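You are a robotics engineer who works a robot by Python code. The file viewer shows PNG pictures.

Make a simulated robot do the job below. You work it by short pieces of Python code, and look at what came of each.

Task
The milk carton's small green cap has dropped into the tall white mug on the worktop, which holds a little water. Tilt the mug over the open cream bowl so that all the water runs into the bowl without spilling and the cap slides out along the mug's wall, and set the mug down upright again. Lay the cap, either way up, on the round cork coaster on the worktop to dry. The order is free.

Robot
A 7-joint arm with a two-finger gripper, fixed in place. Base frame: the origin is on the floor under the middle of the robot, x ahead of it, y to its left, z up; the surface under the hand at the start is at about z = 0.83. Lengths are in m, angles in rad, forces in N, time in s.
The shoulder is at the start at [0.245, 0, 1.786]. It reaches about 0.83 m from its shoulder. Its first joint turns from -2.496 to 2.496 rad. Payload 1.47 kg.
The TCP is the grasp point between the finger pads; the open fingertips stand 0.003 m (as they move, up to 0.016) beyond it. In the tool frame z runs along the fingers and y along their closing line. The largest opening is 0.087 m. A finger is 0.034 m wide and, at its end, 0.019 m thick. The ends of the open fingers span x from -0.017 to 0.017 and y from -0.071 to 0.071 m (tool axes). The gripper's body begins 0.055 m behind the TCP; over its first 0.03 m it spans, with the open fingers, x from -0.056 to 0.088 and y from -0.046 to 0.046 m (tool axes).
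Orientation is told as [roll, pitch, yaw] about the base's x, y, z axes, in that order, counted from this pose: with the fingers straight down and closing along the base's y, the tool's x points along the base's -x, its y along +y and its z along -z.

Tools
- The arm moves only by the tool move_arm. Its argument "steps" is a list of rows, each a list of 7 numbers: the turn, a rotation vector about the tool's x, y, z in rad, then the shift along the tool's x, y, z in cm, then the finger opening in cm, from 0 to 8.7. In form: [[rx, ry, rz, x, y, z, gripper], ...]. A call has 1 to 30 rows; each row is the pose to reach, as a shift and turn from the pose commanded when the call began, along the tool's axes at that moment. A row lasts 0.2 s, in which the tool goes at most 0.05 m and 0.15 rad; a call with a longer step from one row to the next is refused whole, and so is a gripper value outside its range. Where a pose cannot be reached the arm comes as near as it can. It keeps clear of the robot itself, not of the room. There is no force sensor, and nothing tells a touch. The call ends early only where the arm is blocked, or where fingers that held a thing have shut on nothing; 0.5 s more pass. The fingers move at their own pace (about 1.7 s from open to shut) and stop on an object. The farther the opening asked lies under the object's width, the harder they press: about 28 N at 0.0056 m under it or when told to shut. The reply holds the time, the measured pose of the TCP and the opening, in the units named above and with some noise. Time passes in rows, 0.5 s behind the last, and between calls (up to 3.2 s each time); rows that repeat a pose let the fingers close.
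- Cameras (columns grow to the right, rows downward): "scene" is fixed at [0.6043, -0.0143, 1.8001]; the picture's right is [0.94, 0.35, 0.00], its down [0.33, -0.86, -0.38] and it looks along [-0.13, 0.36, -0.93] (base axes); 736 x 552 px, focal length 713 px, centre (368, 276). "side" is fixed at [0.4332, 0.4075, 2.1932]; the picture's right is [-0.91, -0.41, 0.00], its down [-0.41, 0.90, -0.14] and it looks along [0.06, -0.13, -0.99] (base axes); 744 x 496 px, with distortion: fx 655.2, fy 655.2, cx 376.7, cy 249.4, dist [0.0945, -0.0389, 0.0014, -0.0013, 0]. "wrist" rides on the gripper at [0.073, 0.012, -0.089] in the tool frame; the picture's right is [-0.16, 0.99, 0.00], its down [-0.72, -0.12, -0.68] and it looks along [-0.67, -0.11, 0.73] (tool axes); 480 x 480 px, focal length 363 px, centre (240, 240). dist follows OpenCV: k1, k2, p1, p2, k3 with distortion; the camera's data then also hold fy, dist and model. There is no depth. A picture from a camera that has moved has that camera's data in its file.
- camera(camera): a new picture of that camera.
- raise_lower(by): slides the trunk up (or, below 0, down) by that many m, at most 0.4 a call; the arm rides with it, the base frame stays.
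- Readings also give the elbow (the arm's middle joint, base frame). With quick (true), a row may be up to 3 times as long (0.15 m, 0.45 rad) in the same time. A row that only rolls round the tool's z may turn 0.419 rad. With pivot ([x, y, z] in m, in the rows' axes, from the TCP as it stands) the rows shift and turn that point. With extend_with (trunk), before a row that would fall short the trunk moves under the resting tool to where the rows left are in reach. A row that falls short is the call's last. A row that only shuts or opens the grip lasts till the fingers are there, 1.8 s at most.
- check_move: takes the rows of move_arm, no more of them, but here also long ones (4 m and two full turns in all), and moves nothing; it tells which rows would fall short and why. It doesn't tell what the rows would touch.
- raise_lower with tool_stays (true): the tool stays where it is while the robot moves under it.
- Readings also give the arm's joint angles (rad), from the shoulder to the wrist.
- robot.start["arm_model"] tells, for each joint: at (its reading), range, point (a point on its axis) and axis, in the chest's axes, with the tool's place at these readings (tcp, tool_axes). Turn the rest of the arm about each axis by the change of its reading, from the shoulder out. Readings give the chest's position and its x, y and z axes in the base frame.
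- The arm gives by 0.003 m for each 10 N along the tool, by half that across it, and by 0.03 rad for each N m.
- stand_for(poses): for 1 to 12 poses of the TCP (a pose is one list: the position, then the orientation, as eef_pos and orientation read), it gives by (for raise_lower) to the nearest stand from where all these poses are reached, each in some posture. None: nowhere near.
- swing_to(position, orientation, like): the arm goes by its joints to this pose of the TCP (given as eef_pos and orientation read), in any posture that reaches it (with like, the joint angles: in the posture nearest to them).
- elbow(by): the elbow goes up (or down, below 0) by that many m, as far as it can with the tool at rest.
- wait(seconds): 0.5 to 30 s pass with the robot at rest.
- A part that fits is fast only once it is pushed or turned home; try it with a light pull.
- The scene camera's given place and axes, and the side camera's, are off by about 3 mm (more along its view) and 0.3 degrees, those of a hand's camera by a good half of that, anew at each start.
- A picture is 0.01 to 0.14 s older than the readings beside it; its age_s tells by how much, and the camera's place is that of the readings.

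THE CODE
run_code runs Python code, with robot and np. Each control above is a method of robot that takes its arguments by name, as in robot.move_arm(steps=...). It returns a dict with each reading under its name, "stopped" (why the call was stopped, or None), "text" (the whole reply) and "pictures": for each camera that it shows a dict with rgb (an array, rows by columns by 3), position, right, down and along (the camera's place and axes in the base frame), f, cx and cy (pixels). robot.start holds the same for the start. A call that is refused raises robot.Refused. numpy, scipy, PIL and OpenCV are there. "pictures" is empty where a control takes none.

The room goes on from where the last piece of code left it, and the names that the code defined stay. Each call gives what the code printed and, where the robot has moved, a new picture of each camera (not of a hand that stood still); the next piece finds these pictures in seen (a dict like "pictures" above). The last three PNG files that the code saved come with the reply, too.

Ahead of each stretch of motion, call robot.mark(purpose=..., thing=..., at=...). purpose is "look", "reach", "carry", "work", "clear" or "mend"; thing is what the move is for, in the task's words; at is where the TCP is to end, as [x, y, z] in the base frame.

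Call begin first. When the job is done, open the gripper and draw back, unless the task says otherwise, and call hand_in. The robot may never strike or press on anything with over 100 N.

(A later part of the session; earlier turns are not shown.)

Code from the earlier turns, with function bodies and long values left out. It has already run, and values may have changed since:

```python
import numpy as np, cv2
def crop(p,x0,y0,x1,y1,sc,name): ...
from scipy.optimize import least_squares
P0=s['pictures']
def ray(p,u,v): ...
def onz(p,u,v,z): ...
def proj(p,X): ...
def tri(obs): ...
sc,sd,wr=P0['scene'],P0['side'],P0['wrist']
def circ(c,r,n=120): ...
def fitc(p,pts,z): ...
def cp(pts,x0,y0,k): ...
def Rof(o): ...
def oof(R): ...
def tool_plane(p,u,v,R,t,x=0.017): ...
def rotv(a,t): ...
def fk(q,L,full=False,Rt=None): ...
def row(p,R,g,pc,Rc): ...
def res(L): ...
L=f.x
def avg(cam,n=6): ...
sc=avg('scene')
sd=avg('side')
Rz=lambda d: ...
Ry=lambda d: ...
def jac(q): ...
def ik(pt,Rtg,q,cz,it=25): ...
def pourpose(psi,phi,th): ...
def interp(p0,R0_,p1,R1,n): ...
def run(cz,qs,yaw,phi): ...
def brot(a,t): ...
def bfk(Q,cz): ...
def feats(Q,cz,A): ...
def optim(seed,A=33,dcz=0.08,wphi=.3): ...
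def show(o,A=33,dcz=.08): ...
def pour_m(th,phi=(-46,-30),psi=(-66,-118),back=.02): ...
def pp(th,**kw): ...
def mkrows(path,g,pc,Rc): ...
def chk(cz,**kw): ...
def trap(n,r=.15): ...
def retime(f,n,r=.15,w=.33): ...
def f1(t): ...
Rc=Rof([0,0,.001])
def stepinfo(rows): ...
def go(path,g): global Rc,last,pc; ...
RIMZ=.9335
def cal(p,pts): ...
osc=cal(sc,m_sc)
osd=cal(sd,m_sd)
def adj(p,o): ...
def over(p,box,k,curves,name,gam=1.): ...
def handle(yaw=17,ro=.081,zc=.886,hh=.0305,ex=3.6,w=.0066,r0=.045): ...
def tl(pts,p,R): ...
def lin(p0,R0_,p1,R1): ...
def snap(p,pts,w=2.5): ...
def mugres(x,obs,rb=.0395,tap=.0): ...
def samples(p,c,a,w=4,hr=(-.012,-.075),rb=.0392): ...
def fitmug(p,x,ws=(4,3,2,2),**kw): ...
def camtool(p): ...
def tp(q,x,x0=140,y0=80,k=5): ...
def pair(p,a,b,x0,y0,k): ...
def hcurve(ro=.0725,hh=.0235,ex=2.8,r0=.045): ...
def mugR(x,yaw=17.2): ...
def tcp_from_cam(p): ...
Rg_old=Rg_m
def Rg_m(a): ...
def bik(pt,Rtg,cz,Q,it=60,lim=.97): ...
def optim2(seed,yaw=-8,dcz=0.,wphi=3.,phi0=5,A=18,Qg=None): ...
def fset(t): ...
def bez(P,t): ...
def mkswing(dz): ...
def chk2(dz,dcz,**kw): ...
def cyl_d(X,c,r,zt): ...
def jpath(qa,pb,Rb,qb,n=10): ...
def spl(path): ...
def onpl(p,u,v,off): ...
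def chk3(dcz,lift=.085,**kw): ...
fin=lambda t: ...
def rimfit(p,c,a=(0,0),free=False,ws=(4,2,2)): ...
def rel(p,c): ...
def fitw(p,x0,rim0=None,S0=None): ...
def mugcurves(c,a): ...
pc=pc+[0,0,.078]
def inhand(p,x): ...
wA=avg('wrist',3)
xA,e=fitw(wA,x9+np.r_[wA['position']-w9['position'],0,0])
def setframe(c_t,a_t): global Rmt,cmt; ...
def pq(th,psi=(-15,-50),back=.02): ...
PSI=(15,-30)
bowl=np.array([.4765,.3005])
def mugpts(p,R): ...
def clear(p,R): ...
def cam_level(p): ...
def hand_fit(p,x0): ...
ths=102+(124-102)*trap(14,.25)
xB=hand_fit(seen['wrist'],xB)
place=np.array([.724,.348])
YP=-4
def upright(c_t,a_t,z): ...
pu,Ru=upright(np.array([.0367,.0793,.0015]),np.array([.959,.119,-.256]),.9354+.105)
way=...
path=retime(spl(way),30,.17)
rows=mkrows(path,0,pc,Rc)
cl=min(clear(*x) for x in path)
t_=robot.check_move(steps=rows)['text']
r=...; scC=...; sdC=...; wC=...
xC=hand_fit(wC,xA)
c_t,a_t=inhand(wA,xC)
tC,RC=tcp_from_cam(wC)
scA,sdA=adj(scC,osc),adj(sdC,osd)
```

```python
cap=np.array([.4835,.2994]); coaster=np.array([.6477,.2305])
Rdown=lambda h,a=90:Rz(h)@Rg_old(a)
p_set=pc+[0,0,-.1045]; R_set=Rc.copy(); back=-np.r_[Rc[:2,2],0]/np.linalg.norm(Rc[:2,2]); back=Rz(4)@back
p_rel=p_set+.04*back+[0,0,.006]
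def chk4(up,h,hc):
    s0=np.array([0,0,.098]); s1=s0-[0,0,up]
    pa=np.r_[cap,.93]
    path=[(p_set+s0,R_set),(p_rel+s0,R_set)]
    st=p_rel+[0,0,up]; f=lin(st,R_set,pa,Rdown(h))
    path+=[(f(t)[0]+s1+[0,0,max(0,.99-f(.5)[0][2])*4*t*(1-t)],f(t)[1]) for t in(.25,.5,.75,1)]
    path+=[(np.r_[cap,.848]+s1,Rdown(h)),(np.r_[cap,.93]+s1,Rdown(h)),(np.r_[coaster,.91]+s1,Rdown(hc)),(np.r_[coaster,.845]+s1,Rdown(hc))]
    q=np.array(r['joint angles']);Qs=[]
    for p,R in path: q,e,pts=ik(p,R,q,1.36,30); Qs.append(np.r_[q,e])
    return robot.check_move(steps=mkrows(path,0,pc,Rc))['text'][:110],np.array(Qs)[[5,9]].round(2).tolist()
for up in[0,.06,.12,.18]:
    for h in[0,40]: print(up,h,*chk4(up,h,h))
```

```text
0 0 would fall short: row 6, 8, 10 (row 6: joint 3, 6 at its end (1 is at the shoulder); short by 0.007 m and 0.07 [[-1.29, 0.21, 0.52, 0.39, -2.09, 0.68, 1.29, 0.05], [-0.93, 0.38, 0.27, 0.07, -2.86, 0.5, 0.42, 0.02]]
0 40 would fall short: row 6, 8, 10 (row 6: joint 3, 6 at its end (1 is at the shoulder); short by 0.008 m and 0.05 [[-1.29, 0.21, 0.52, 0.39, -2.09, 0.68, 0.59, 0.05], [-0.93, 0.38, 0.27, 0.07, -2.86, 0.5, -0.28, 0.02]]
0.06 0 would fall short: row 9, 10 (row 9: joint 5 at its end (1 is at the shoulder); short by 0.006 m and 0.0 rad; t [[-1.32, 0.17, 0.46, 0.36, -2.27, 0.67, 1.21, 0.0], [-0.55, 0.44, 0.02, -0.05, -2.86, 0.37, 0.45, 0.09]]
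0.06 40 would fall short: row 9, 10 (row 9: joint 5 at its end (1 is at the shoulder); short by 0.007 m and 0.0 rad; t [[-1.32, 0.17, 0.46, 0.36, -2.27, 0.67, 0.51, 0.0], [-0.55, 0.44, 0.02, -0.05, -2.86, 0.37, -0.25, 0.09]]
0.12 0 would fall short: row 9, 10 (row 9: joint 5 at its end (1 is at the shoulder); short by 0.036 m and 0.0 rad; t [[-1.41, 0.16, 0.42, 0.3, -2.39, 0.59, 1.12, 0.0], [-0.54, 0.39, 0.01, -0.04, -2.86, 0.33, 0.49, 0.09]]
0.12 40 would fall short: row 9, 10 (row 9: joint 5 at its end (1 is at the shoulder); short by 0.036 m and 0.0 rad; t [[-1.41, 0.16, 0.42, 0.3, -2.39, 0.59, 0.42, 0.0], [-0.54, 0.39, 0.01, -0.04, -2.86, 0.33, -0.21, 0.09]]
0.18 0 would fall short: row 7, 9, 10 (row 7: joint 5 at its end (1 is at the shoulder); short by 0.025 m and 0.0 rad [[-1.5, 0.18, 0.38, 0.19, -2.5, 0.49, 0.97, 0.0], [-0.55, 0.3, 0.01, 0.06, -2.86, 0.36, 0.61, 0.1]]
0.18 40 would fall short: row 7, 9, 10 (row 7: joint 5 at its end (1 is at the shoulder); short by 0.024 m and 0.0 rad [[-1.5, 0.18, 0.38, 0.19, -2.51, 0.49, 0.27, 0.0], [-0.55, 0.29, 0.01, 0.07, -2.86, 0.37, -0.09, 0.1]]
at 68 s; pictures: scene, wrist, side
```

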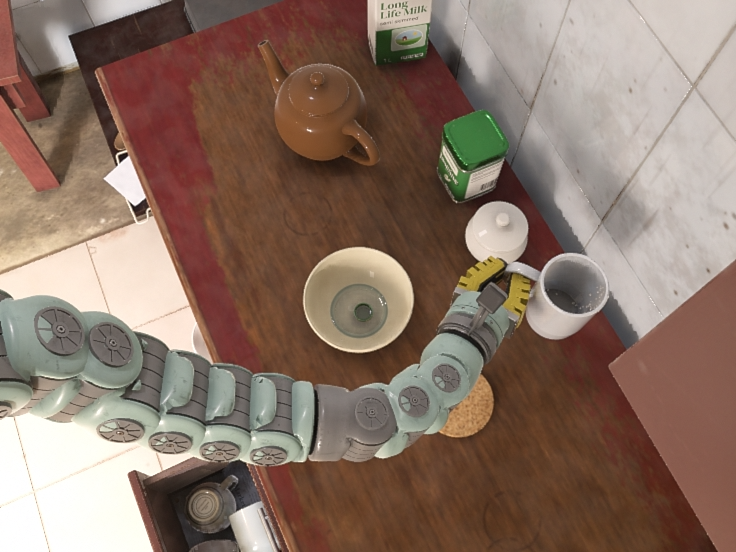

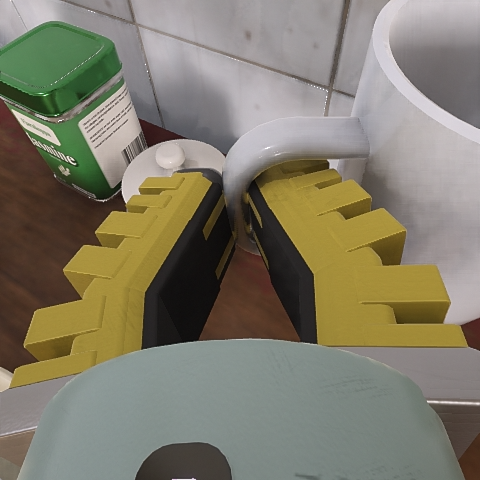

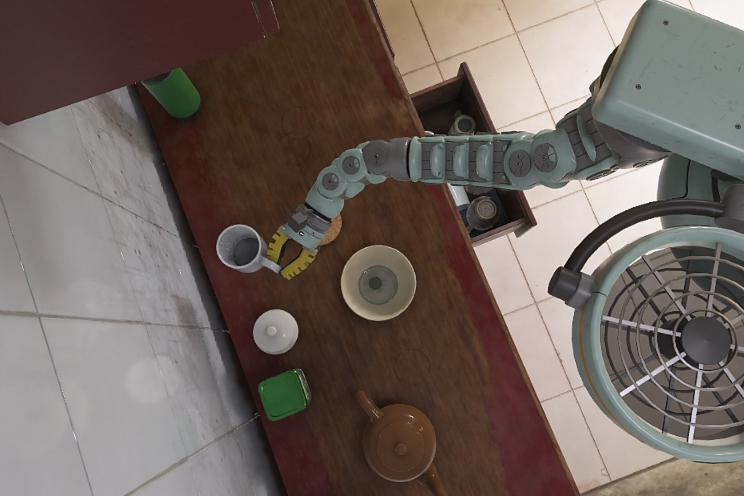

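```python
robot.mark(purpose='carry',thing='tall white mug',at=list(map(float,p_set)))
r=robot.raise_lower(by=-.096); pc=pc+[0,0,-.096]; print(r['eef_pos'],pc)
p_set=pc+[0,0,-.0082]
r=go(retime(lin(pc,Rc,p_set,Rc),3,.3),0.)
wD=avg('wrist',3); xD=hand_fit(wD,xC); c_t,a_t=inhand(wA,xD); tD,RD=tcp_from_cam(wD); print('rim centre',tD+RD@c_t,'axis',RD@a_t)
```

```text
[0.6475, 0.3509, 0.9002] [0.6487 0.3504 0.9001]
time: 71.5
eef_pos: [0.6465, 0.3507, 0.8919]
orientation: [0.442, 1.286, -1.32]
finger_gap: 0.0
joint angles: [-0.651, 0.23, 0.175, 0.131, -1.396, 0.328, -1.906]
elbow: [0.4669, 0.0797, 0.9955]
joints allow a turn about the tool's z of: [5.76, -1.047]
trunk travel left (down, up): [-0.639, 0.601]
chest position: [-0.0011, -0.0007, 1.2653]
chest axes: [[1.0, 0.0, -0.0005], [0.0, 1.0, -0.0002], [0.0005, 0.0002, 1.0]]
err [-0.0022  0.0003 -0.    ] [ 0.0019 -0.0015  0.0018]
in hand [0.0366 0.0794 0.0016] [ 0.9586  0.1216 -0.2574] res 0.022 tilt 0.7 lip [0.7239 0.3096 0.9343]
rim centre [0.7223 0.3496 0.9357] axis [ 0.0002 -0.0042  0.9999]
at 72 s; pictures: scene, wrist, side
```

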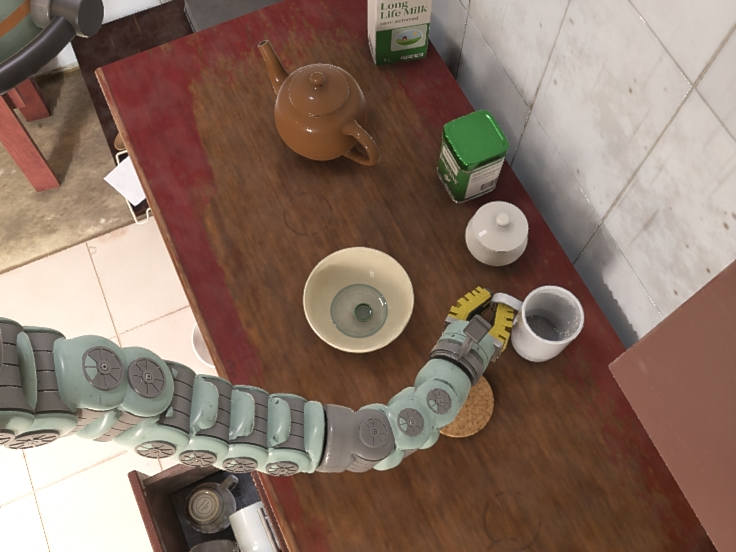

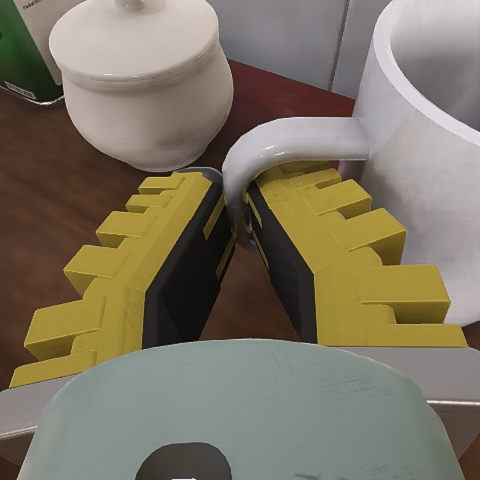

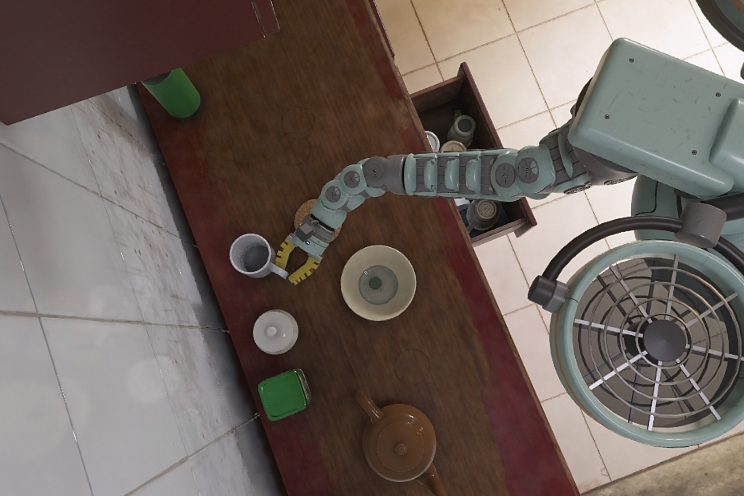

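```python
qnow=np.array(r['joint angles']); cz0=1.2653; mug2=np.array([.723,.351])
p_rel=pc+.04*back+[0,0,.005]; qrel,e,_=ik(p_rel,Rc,qnow,cz0,3); print(qrel,e)
HC=-6; pa=np.r_[cap,.915]
plans={}
for up in[.05,.08,.11]:
    CZ=cz0+up
    qb,e,_=ik(pa,Rdown(HC),np.array([-.8,.2,-.2,.35,-.6,-.6,-2.]),CZ,30); qc_,e2,_=ik(np.r_[coaster,.845],Rdown(-20),qb,CZ,40); print(up,qb.round(2),e,qc_.round(2),e2)
    QP=jpath(qrel,pa,Rdown(HC),qb); p,R,pts=bfk(QP,CZ); plans[up]=list(zip(p,R))
    if up==.08: print(np.c_[p,R[:,:,2],QP].round(3))
    sh=np.array([0,0,-up]); path=[(p_rel,Rc)]+[(a+sh,b) for a,b in list(zip(p,R))[1:]+[(np.r_[cap,.848],Rdown(HC)),(np.r_[cap,.925],Rdown(HC)),(np.r_[(cap+coaster)/2,.93],Rdown(-13)),(np.r_[coaster,.88],Rdown(-20)),(np.r_[coaster,.843],Rdown(-20))]]
    print(robot.check_move(steps=mkrows(path,0,pc,Rc))['text'])
```

```text
[-0.6063  0.1792  0.2162  0.1959 -1.3844  0.3451 -1.7667] 0.00025000659369739885
0.05 [-0.56  0.17 -0.38  0.37 -0.74 -0.68 -2.42] 1.001319564241035e-09 [-0.52  0.41 -0.   -0.02  0.   -0.39 -2.27] 0.009139883236916885
would fall short: row 16 (row 16: the arm can't take that pose from this posture; short by 0.018 m and 0.0 rad; the last pose is in reach with the trunk moved by -0.05 m; with extend_with the robot looks for a place from which the rows are in reach)
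0.08 [-0.55  0.17 -0.34  0.35 -0.64 -0.65 -2.37] 1.2145012876136475e-09 [-0.52  0.35 -0.    0.06 -0.   -0.43 -2.27] 0.02179620265903278
[[ 0.643  0.311  0.977  0.2    0.946 -0.256 -0.606  0.179  0.216  0.196 -1.384  0.345 -1.767]
 [ 0.643  0.324  0.972  0.371  0.913 -0.168 -0.577  0.142  0.136  0.225 -1.331  0.255 -1.833]
 [ 0.64   0.335  0.967  0.545  0.829 -0.121 -0.572  0.113  0.048  0.249 -1.289  0.158 -1.899]
 [ 0.635  0.342  0.963  0.697  0.704 -0.137 -0.584  0.094 -0.046  0.27  -1.254  0.058 -1.965]
 [ 0.627  0.346  0.957  0.8    0.555 -0.228 -0.598  0.087 -0.143  0.285 -1.217 -0.044 -2.026]
 [ 0.615  0.347  0.948  0.829  0.41  -0.38  -0.6    0.09  -0.234  0.298 -1.179 -0.146 -2.088]
 [ 0.597  0.344  0.937  0.778  0.286 -0.56  -0.584  0.1   -0.314  0.306 -1.143 -0.244 -2.149]
 [ 0.575  0.337  0.928  0.651  0.184 -0.737 -0.542  0.114 -0.383  0.31  -1.101 -0.341 -2.21 ]
 [ 0.548  0.327  0.92   0.463  0.106 -0.88  -0.477  0.128 -0.44   0.31  -1.051 -0.434 -2.272]
 [ 0.517  0.314  0.916  0.237  0.046 -0.97  -0.395  0.141 -0.483  0.305 -0.989 -0.521 -2.333]
 [ 0.484  0.299  0.915  0.     0.    -1.    -0.303  0.149 -0.513  0.295 -0.913 -0.598 -2.395]]
would fall short: row 15, 16 (row 15: the arm can't take that pose from this posture; short by 0.006 m and 0.0 rad; the last pose is in reach with the trunk moved by -0.05 m; with extend_with the robot looks for a place from which the rows are in reach)
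0.11 [-0.56  0.17 -0.29  0.32 -0.53 -0.61 -2.31] 1.5793522330656314e-09 [-0.52  0.31 -0.    0.09 -0.   -0.42 -2.27] 0.034809565803957505
would fall short: row 15, 16 (row 15: the arm can't take that pose from this posture; short by 0.028 m and 0.035 rad; the last pose is in reach with the trunk moved by -0.1 m; with extend_with the robot looks for a place from which the rows are in reach)
at 72 s; pictures: scene, wrist, side
```

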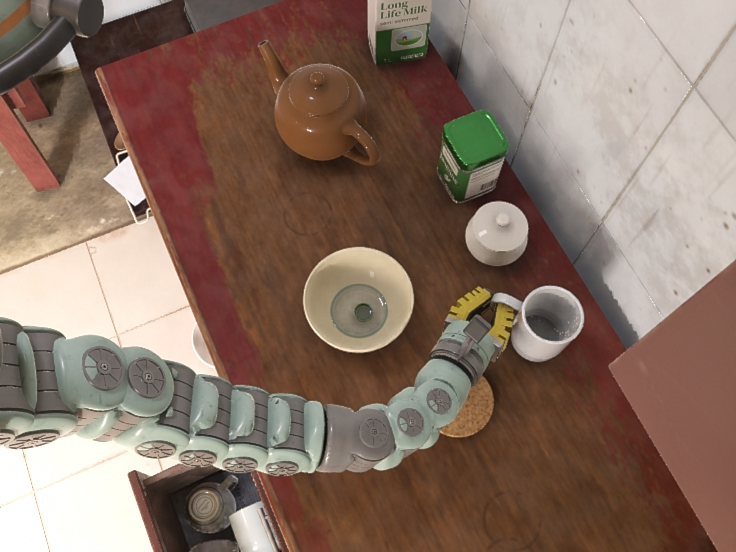

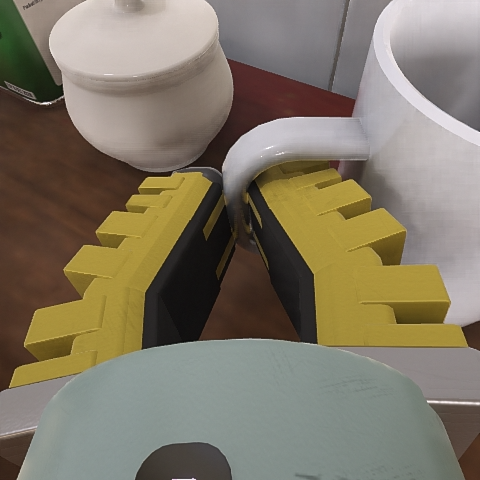

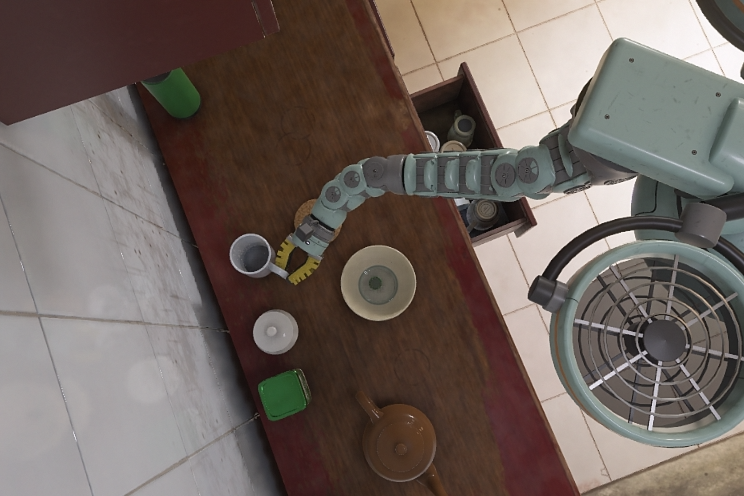

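```python
robot.mark(purpose='clear',thing='tall white mug',at=list(map(float,p_rel+[0,0,.08])))
r=go([(pc,Rc)]+retime(lin(pc,Rc,p_rel,Rc),6,.4),1.7)
sdE=adj(avg('side',2),osd); over(sdE,(222,215,342,305),9,[(circ([*mug2,RIMZ],.04),(0,200,0))],'a.png',.7)
```

```text
time: 73.8
eef_pos: [0.6438, 0.3102, 0.8981]
orientation: [0.438, 1.285, -1.325]
finger_gap: 0.0187
joint angles: [-0.628, 0.18, 0.23, 0.192, -1.356, 0.347, -1.777]
elbow: [0.4615, 0.0444, 0.9869]
joints allow a turn about the tool's z of: [5.76, -1.222]
trunk travel left (down, up): [-0.639, 0.601]
chest position: [-0.0008, -0.0006, 1.2653]
chest axes: [[1.0, 0.0, 0.0], [0.0, 1.0, 0.0], [0.0, 0.0, 1.0]]
err [ 0.0007 -0.0006  0.0012] [ 0.0007 -0.0007  0.0006]
at 74 s; pictures: scene, wrist, side, a.png
```

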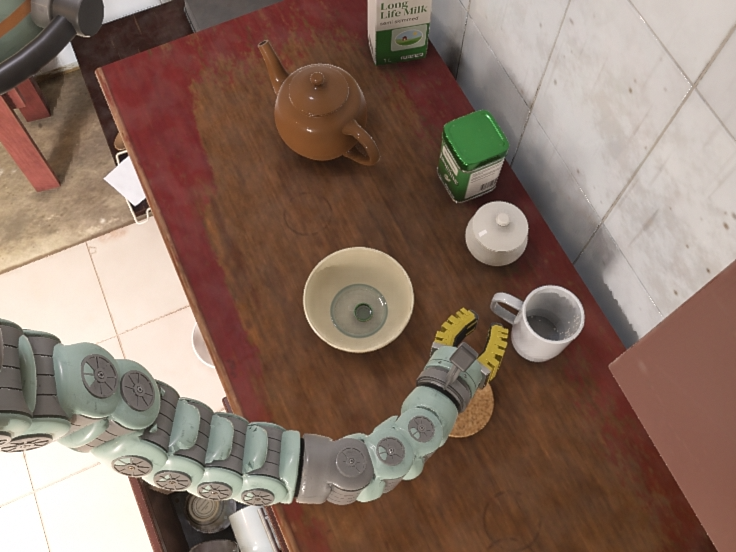

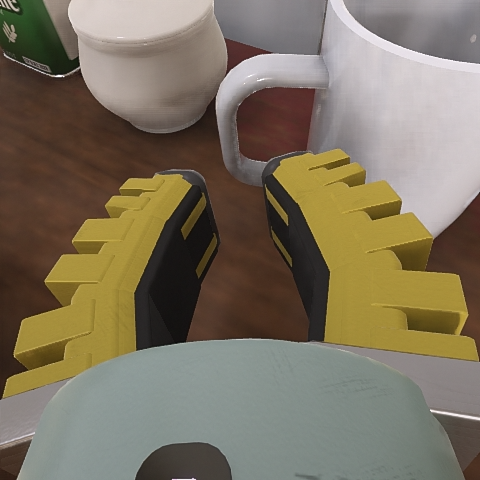

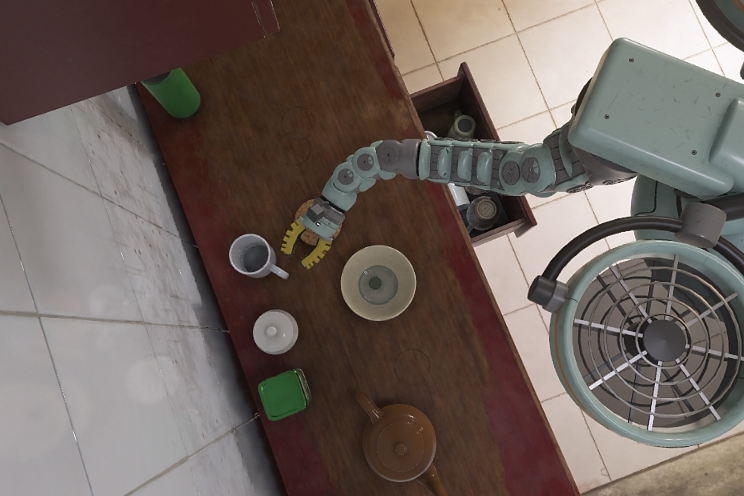

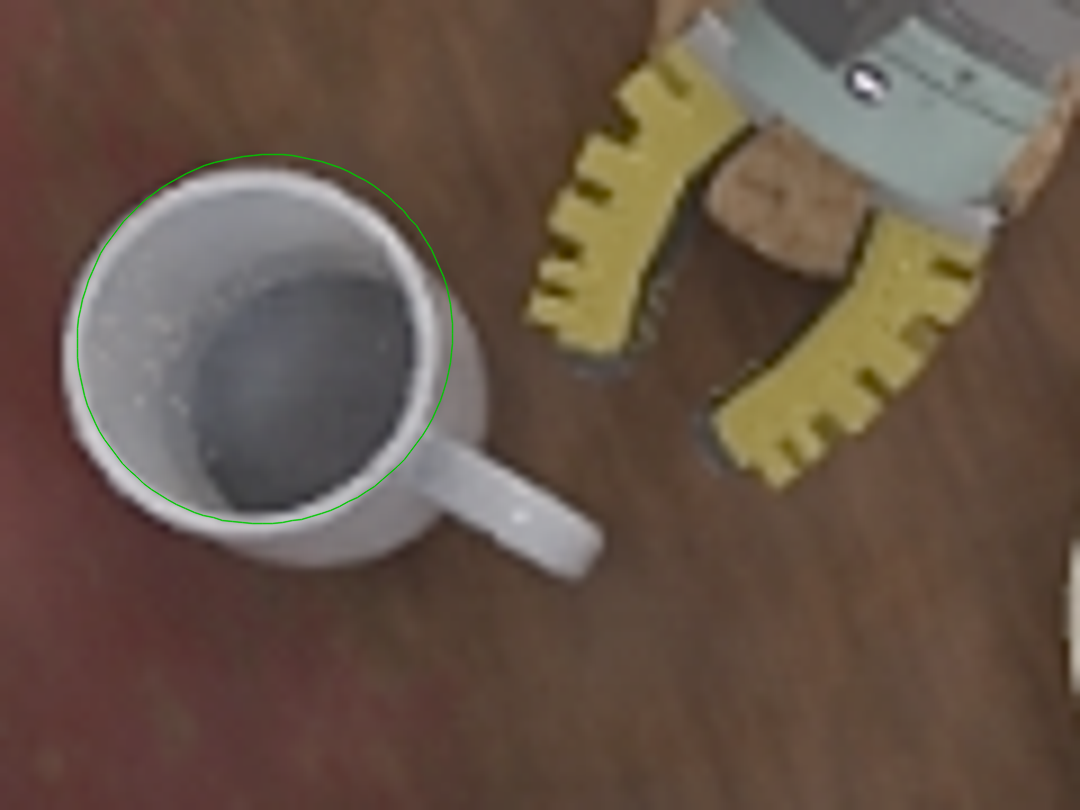

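```python
robot.mark(purpose='reach',thing='small green cap',at=[float(cap[0]),float(cap[1]),.85])
r=robot.raise_lower(by=.09); pc=pc+[0,0,.09]; CZ=cz0+.09
way=[(pc,Rc)]+[(a+[0,0,.01+.004*np.sin(np.pi*(k+1)/10)],b) for k,(a,b) in enumerate(plans[.08][1:-1])]+[(np.r_[cap,.915],Rdown(HC))]
path=retime(spl(way),22,.2); g=[1.7]*8+[3.3]*14; rows=mkrows(path,g,pc,Rc); print(stepinfo(rows))
t_=robot.check_move(steps=mkrows(path+[(np.r_[cap,.846],Rdown(HC))],3.3,pc,Rc))['text']; print(t_)
if t_.startswith('every'):
    r=go(path,g); wE=avg('wrist',6); over(wE,(110,0,370,260),5,[],'a.png',.8)
```

```text
(np.float64(0.14324083342777752), np.float64(0.14137645368818394), np.float64(1.8446602730175217))
every row is in reach
time: 80.6
eef_pos: [0.4837, 0.3, 0.8535]
orientation: [-0.001, -0.002, 3.037]
finger_gap: 0.0346
joint angles: [-0.635, 0.175, -0.293, 0.38, -0.569, -0.684, -2.372]
elbow: [0.3582, 0.2018, 1.0378]
joints allow a turn about the tool's z of: [5.411, -0.524]
trunk travel left (down, up): [-0.641, 0.599]
chest position: [-0.0008, -0.0006, 1.2653]
chest axes: [[1.0, 0.0, 0.0], [0.0, 1.0, 0.0001], [0.0, -0.0001, 1.0]]
err [ 0.0002  0.0006 -0.0615] [0.0012 0.0019 0.0001]
at 81 s; pictures: scene, wrist, side, a.png
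```

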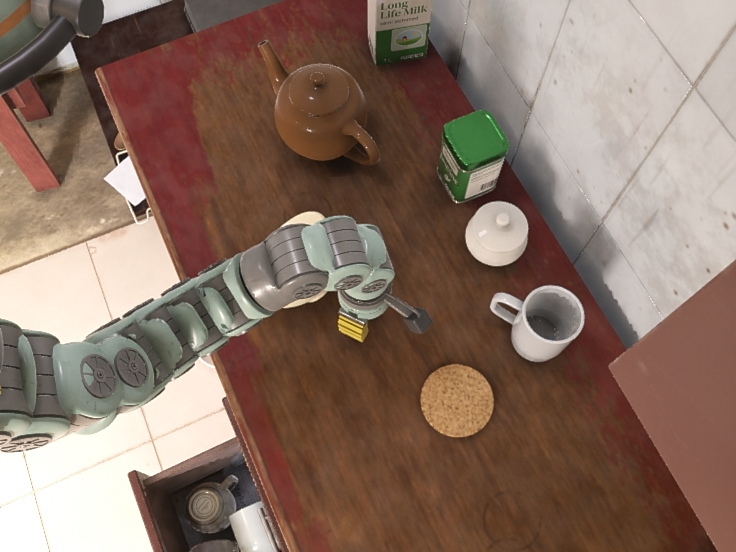

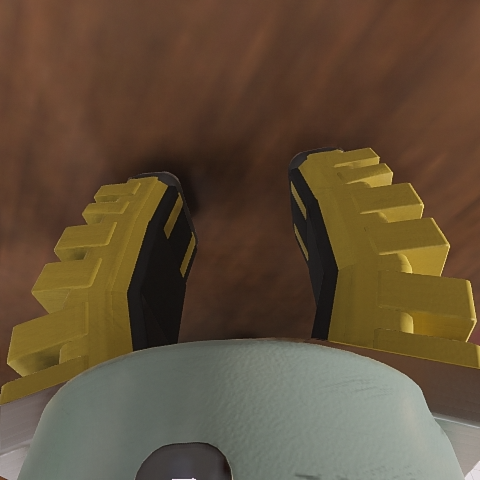

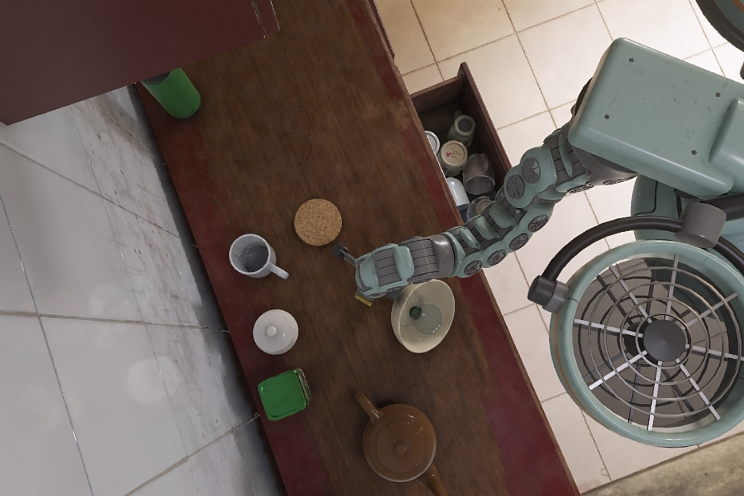

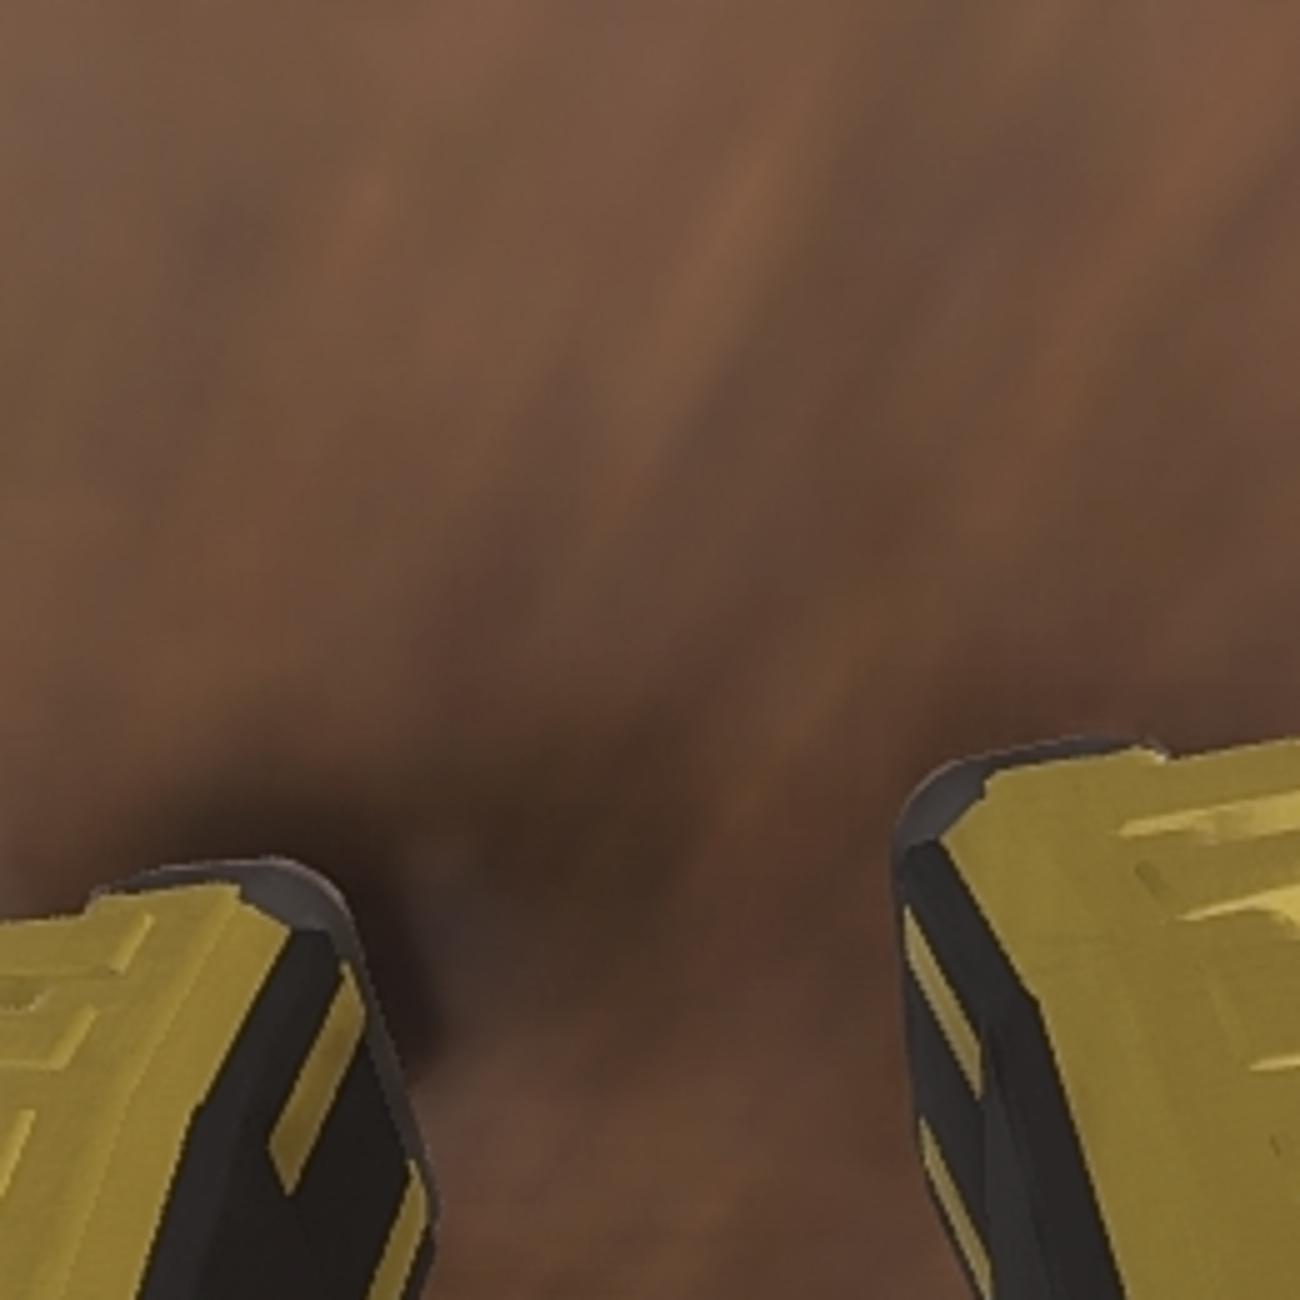

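```python
print(r['stopped']); print({k:v for k,v in r.items() if k not in('pictures','text')})
sdF=adj(avg('side',8),osd); scF=adj(avg('scene',8),osc)
over(sdF,(325,225,475,365),8,[],'a.png',.6); over(scF,(220,180,450,370),5,[],'b.png',.7)
qnow=np.array(r['joint angles']); p,R,pts=bfk(qnow[None],1.2653); print(p,pts[0])
```

```text
None
{'stopped': None, 'time': 80.6, 'eef_pos': [0.4837, 0.3, 0.8535], 'orientation': [-0.001, -0.002, 3.037], 'finger_gap': 0.0346, 'joint angles': [-0.635, 0.175, -0.293, 0.38, -0.569, -0.684, -2.372], 'elbow': [0.3582, 0.2018, 1.0378], "joints allow a turn about the tool's z of": [5.411, -0.524], 'trunk travel left (down, up)': [-0.641, 0.599], 'chest position': [-0.0008, -0.0006, 1.2653], 'chest axes': [[1.0, 0.0, 0.0], [0.0, 1.0, 0.0001], [0.0, -0.0001, 1.0]]}
[[0.4849 0.2995 0.8537]] [[0.245  0.     1.3503]
 [0.245  0.     1.2652]
 [0.2516 0.0048 1.219 ]
 [0.2645 0.0144 1.1749]
 [0.2835 0.0284 1.1342]
 [0.2936 0.0526 1.0953]
 [0.294  0.0852 1.0615]
 [0.3065 0.1244 1.0388]
 [0.3293 0.1646 1.0304]
 [0.3592 0.2    1.0377]
 [0.3923 0.2261 1.0598]
 [0.4254 0.2522 1.0819]
 [0.4616 0.2807 1.0725]
 [0.4849 0.2991 1.0361]
 [0.4849 0.2993 0.9449]]
at 82 s; pictures: a.png, b.png
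```

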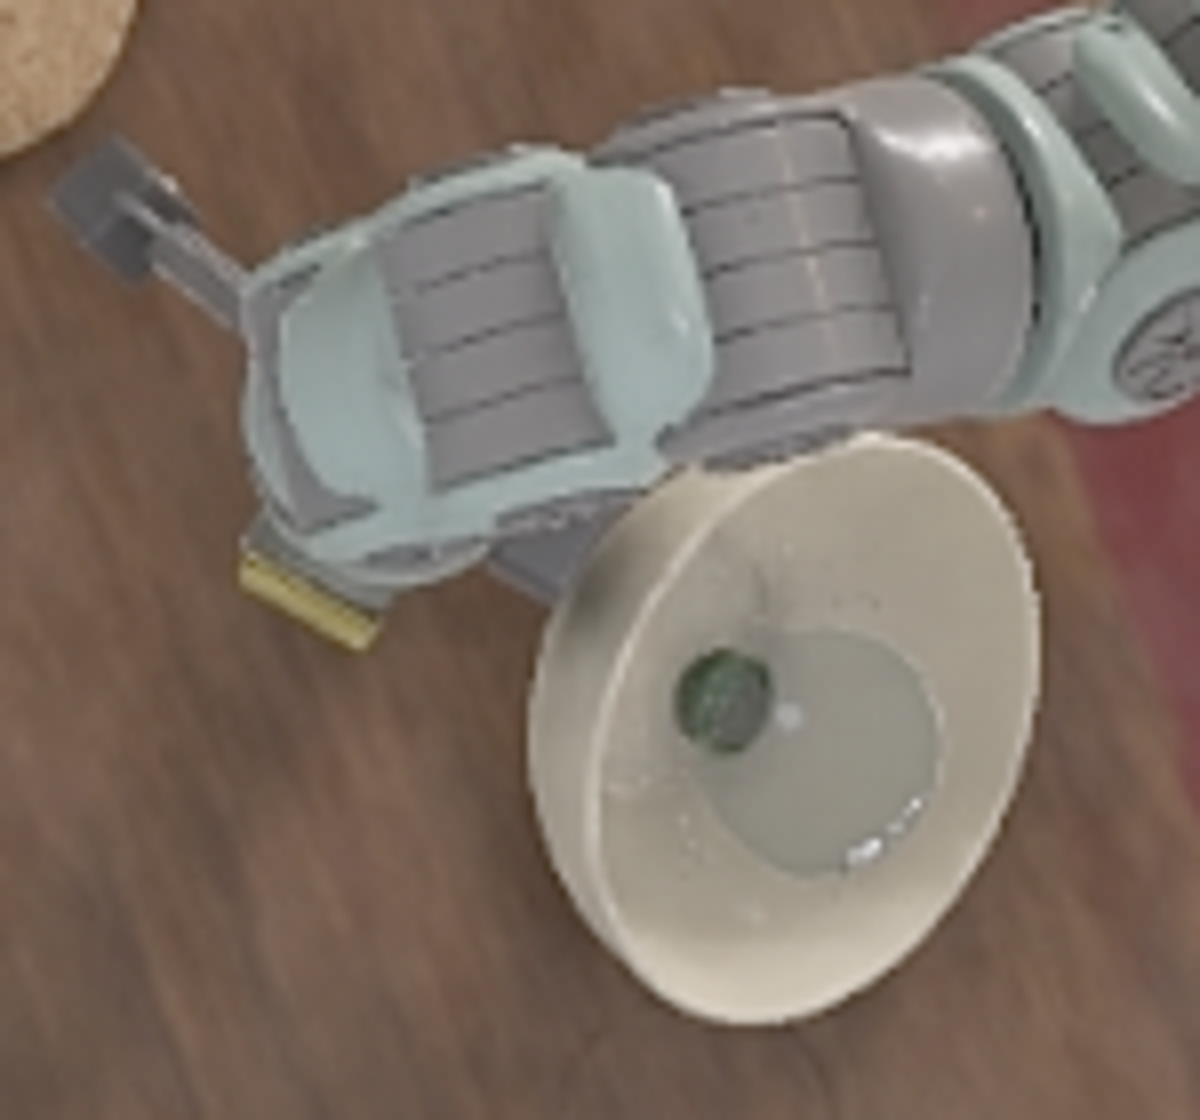

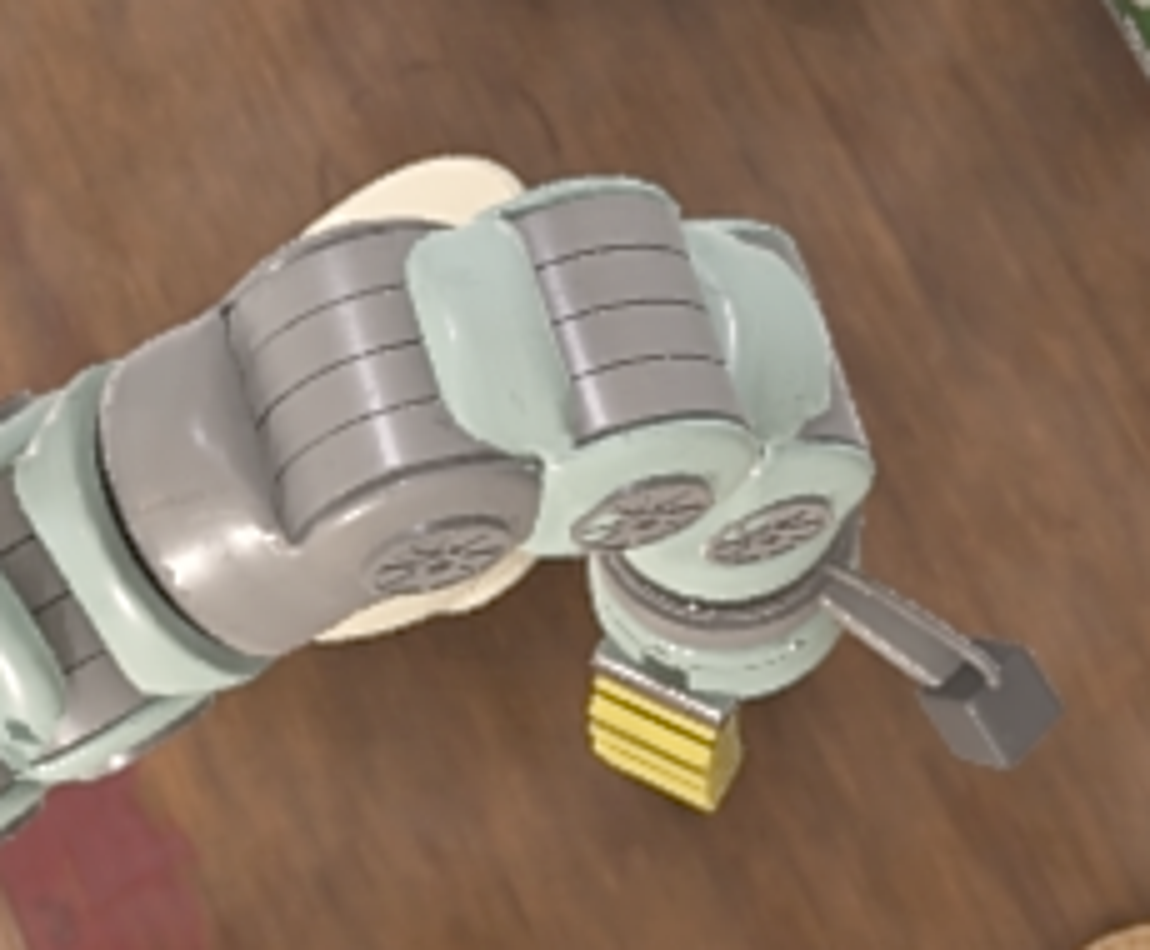

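```python
rimS=cp([(870,433),(950,455),(1010,520),(1041,630),(1025,760),(965,885),(880,975),(765,1024),(670,995),(610,910),(586,800),(600,690),(650,590),(730,495),(800,447)],325,225,8)
rimC=cp([(305,232),(350,195),(400,167),(455,155),(500,165),(523,188)],220,180,5)
def bowlres(x,obs):
    c=x[:3]; a=Rz(x[4])@Ry(x[3])@[0,0,1]; out=[]
    for p,pts in obs:
        for u,v in pts:
            d=ray(p,u,v); o=p['position']; X=o+d*((c-o)@a)/(d@a); out.append(np.linalg.norm(X-c)-.0759)
    return np.array(out)*1000
f=least_squares(bowlres,[.37,.32,.89,42,185],args=([(sdF,rimS),(scF,rimC)],),x_scale=[.01,.01,.01,5,5]); xb=f.x; print(xb,f.fun.round(1))
Rb=Rz(xb[4])@Ry(xb[3]); print('low rim',xb[:3]+Rb@[.0759,0,0],'high rim',xb[:3]+Rb@[-.0759,0,0])
def ring(x,r,h):
    t=np.linspace(0,2*np.pi,90); return np.c_[r*np.cos(t),r*np.sin(t),np.full(90,h)]@(Rz(x[4])@Ry(x[3])).T+x[:3]
pE=np.array([.4843,.2997,.8536]); RE=Rof(r['orientation'])
box=[(tl([[-.03,-.017,z],[-.056,-.017,z],[-.056,.017,z],[-.03,.017,z]],pE,RE),(255,0,255)) for z in(-.062,-.087)]
C=[(ring(xb,.0759,0),(0,200,0)),(ring(xb,.033,-.054),(255,0,0)),(ring(xb,.068,-.02),(0,0,255)),(ring(xb,.056,-.04),(0,200,255))]+box
over(sdF,(365,255,475,365),10,C,'a.png',.6); over(scF,(250,195,400,345),7,C,'b.png',.7)
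over(P0['wrist'],(400,0,480,100),10,[],'c.png',.8)
```

```text
[  0.361    0.3211   0.8976  44.6808 177.3278] [-0.8 -1.1 -0.8  0.4  0.4 -0.5 -1.  -0.4 -1.1 -1.6  0.4  1.7 -0.4 -0.9 -0.2 -0.2  0.6  0.6 -0.4 -0.4  0. ]
low rim [0.3071 0.3236 0.8442] high rim [0.4149 0.3186 0.951 ]
at 82 s; pictures: a.png, b.png, c.png
```

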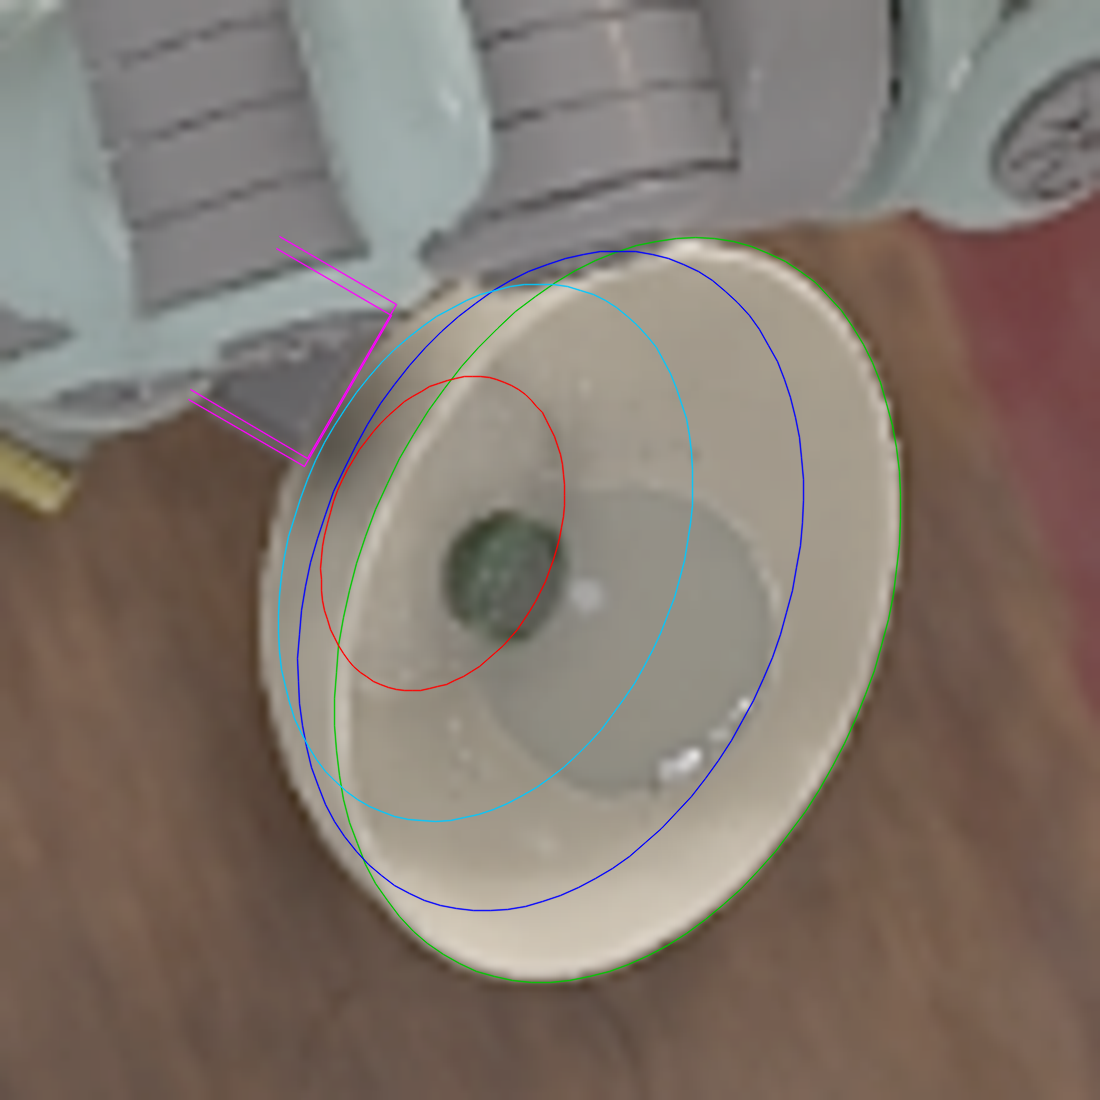

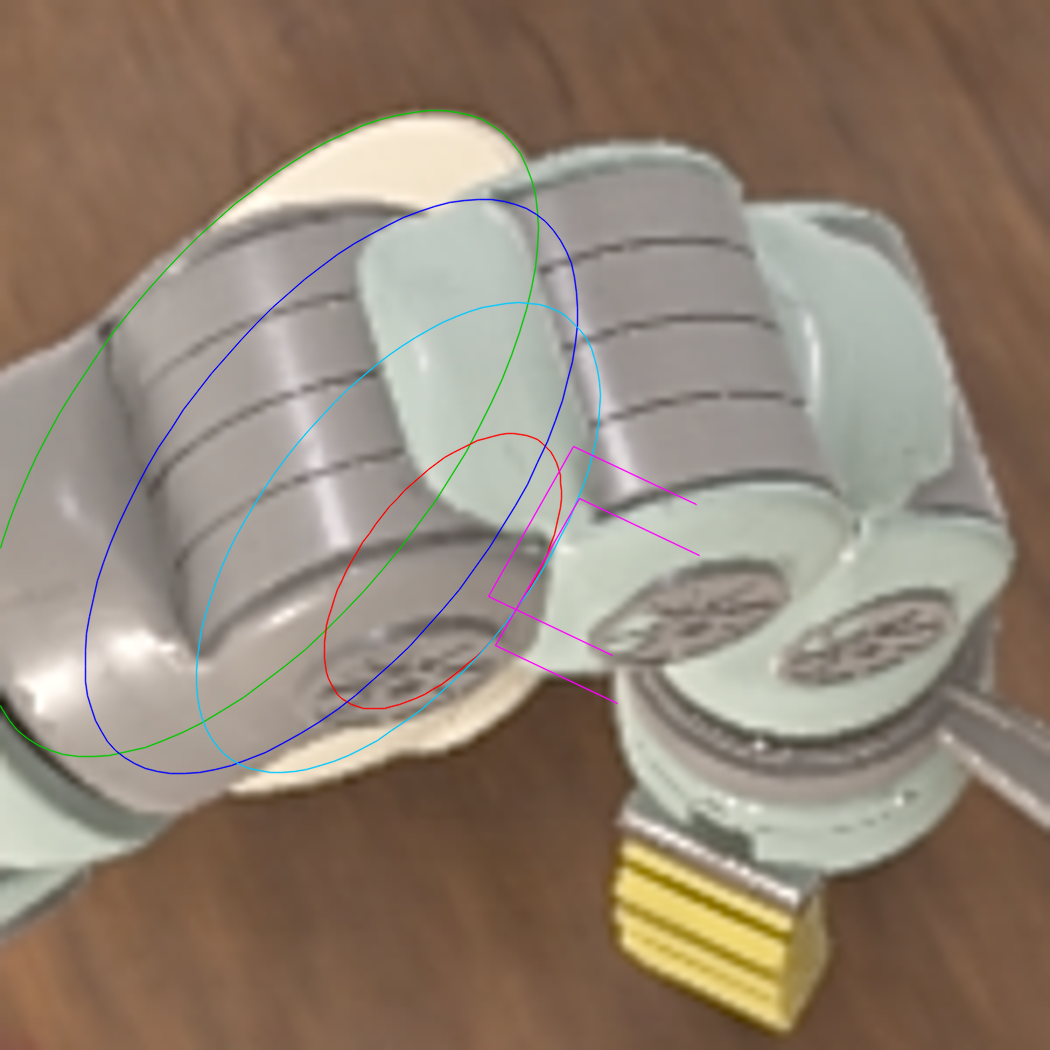

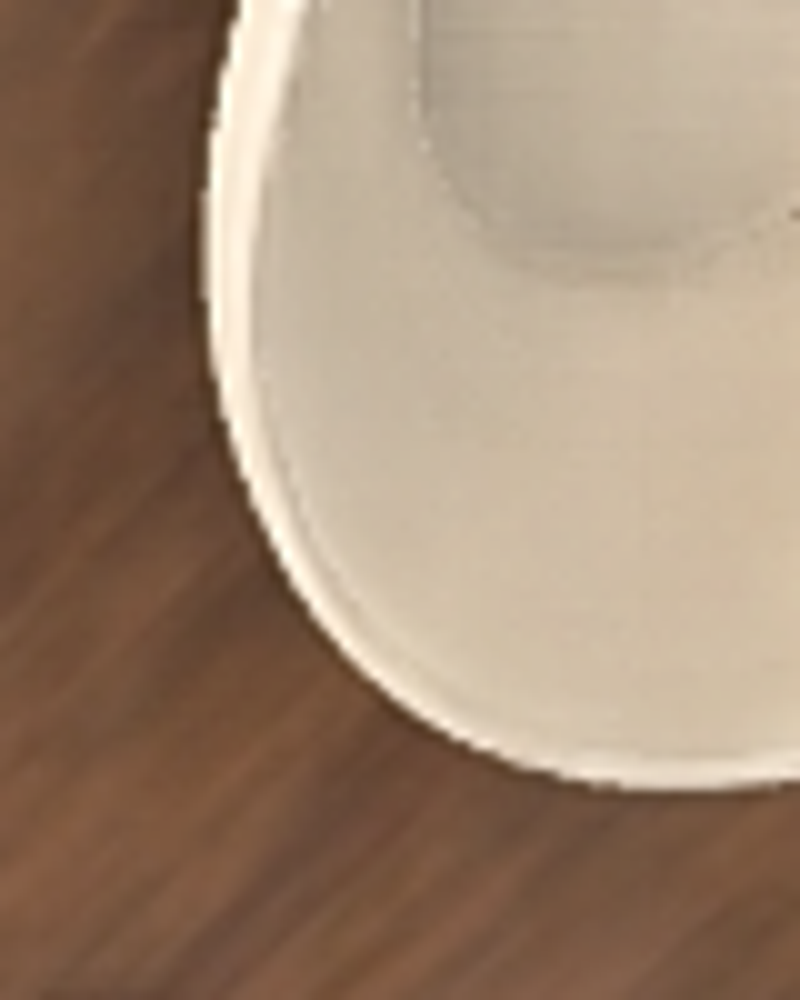

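```python
CZ=1.2653; pc=np.array([.4840,.2997,.8536]); Rc=Rdown(HC)
for dz in[0,-.08,-.10,-.12,-.14,-.16,-.18,.02,.05]:
    Q,e,_=bik(pc+[0,0,dz],Rc,CZ,np.r_[qnow[None],qnow[None]*.9],120,1.)
    print(dz,'model err %.4f'%e.min(),robot.check_move(steps=mkrows([(pc+[0,0,dz],Rc)],3.3,pc,Rc))['text'][:150])
```

```text
0 model err 0.0000 every row is in reach
-0.08 model err 0.0000 every row is in reach
-0.1 model err 0.0000 every row is in reach
-0.12 model err 0.0000 every row is in reach
-0.14 model err 0.0000 every row is in reach
-0.16 model err 0.0000 every row is in reach
-0.18 model err 0.0119 would fall short: row 1 (row 1: the arm can't take that pose from this posture; short by 0.016 m and 0.0 rad; the last pose is in reach with the trunk
0.02 model err 0.0000 every row is in reach
0.05 model err 0.0000 every row is in reach
at 82 s; pictures: scene, wrist, side
```

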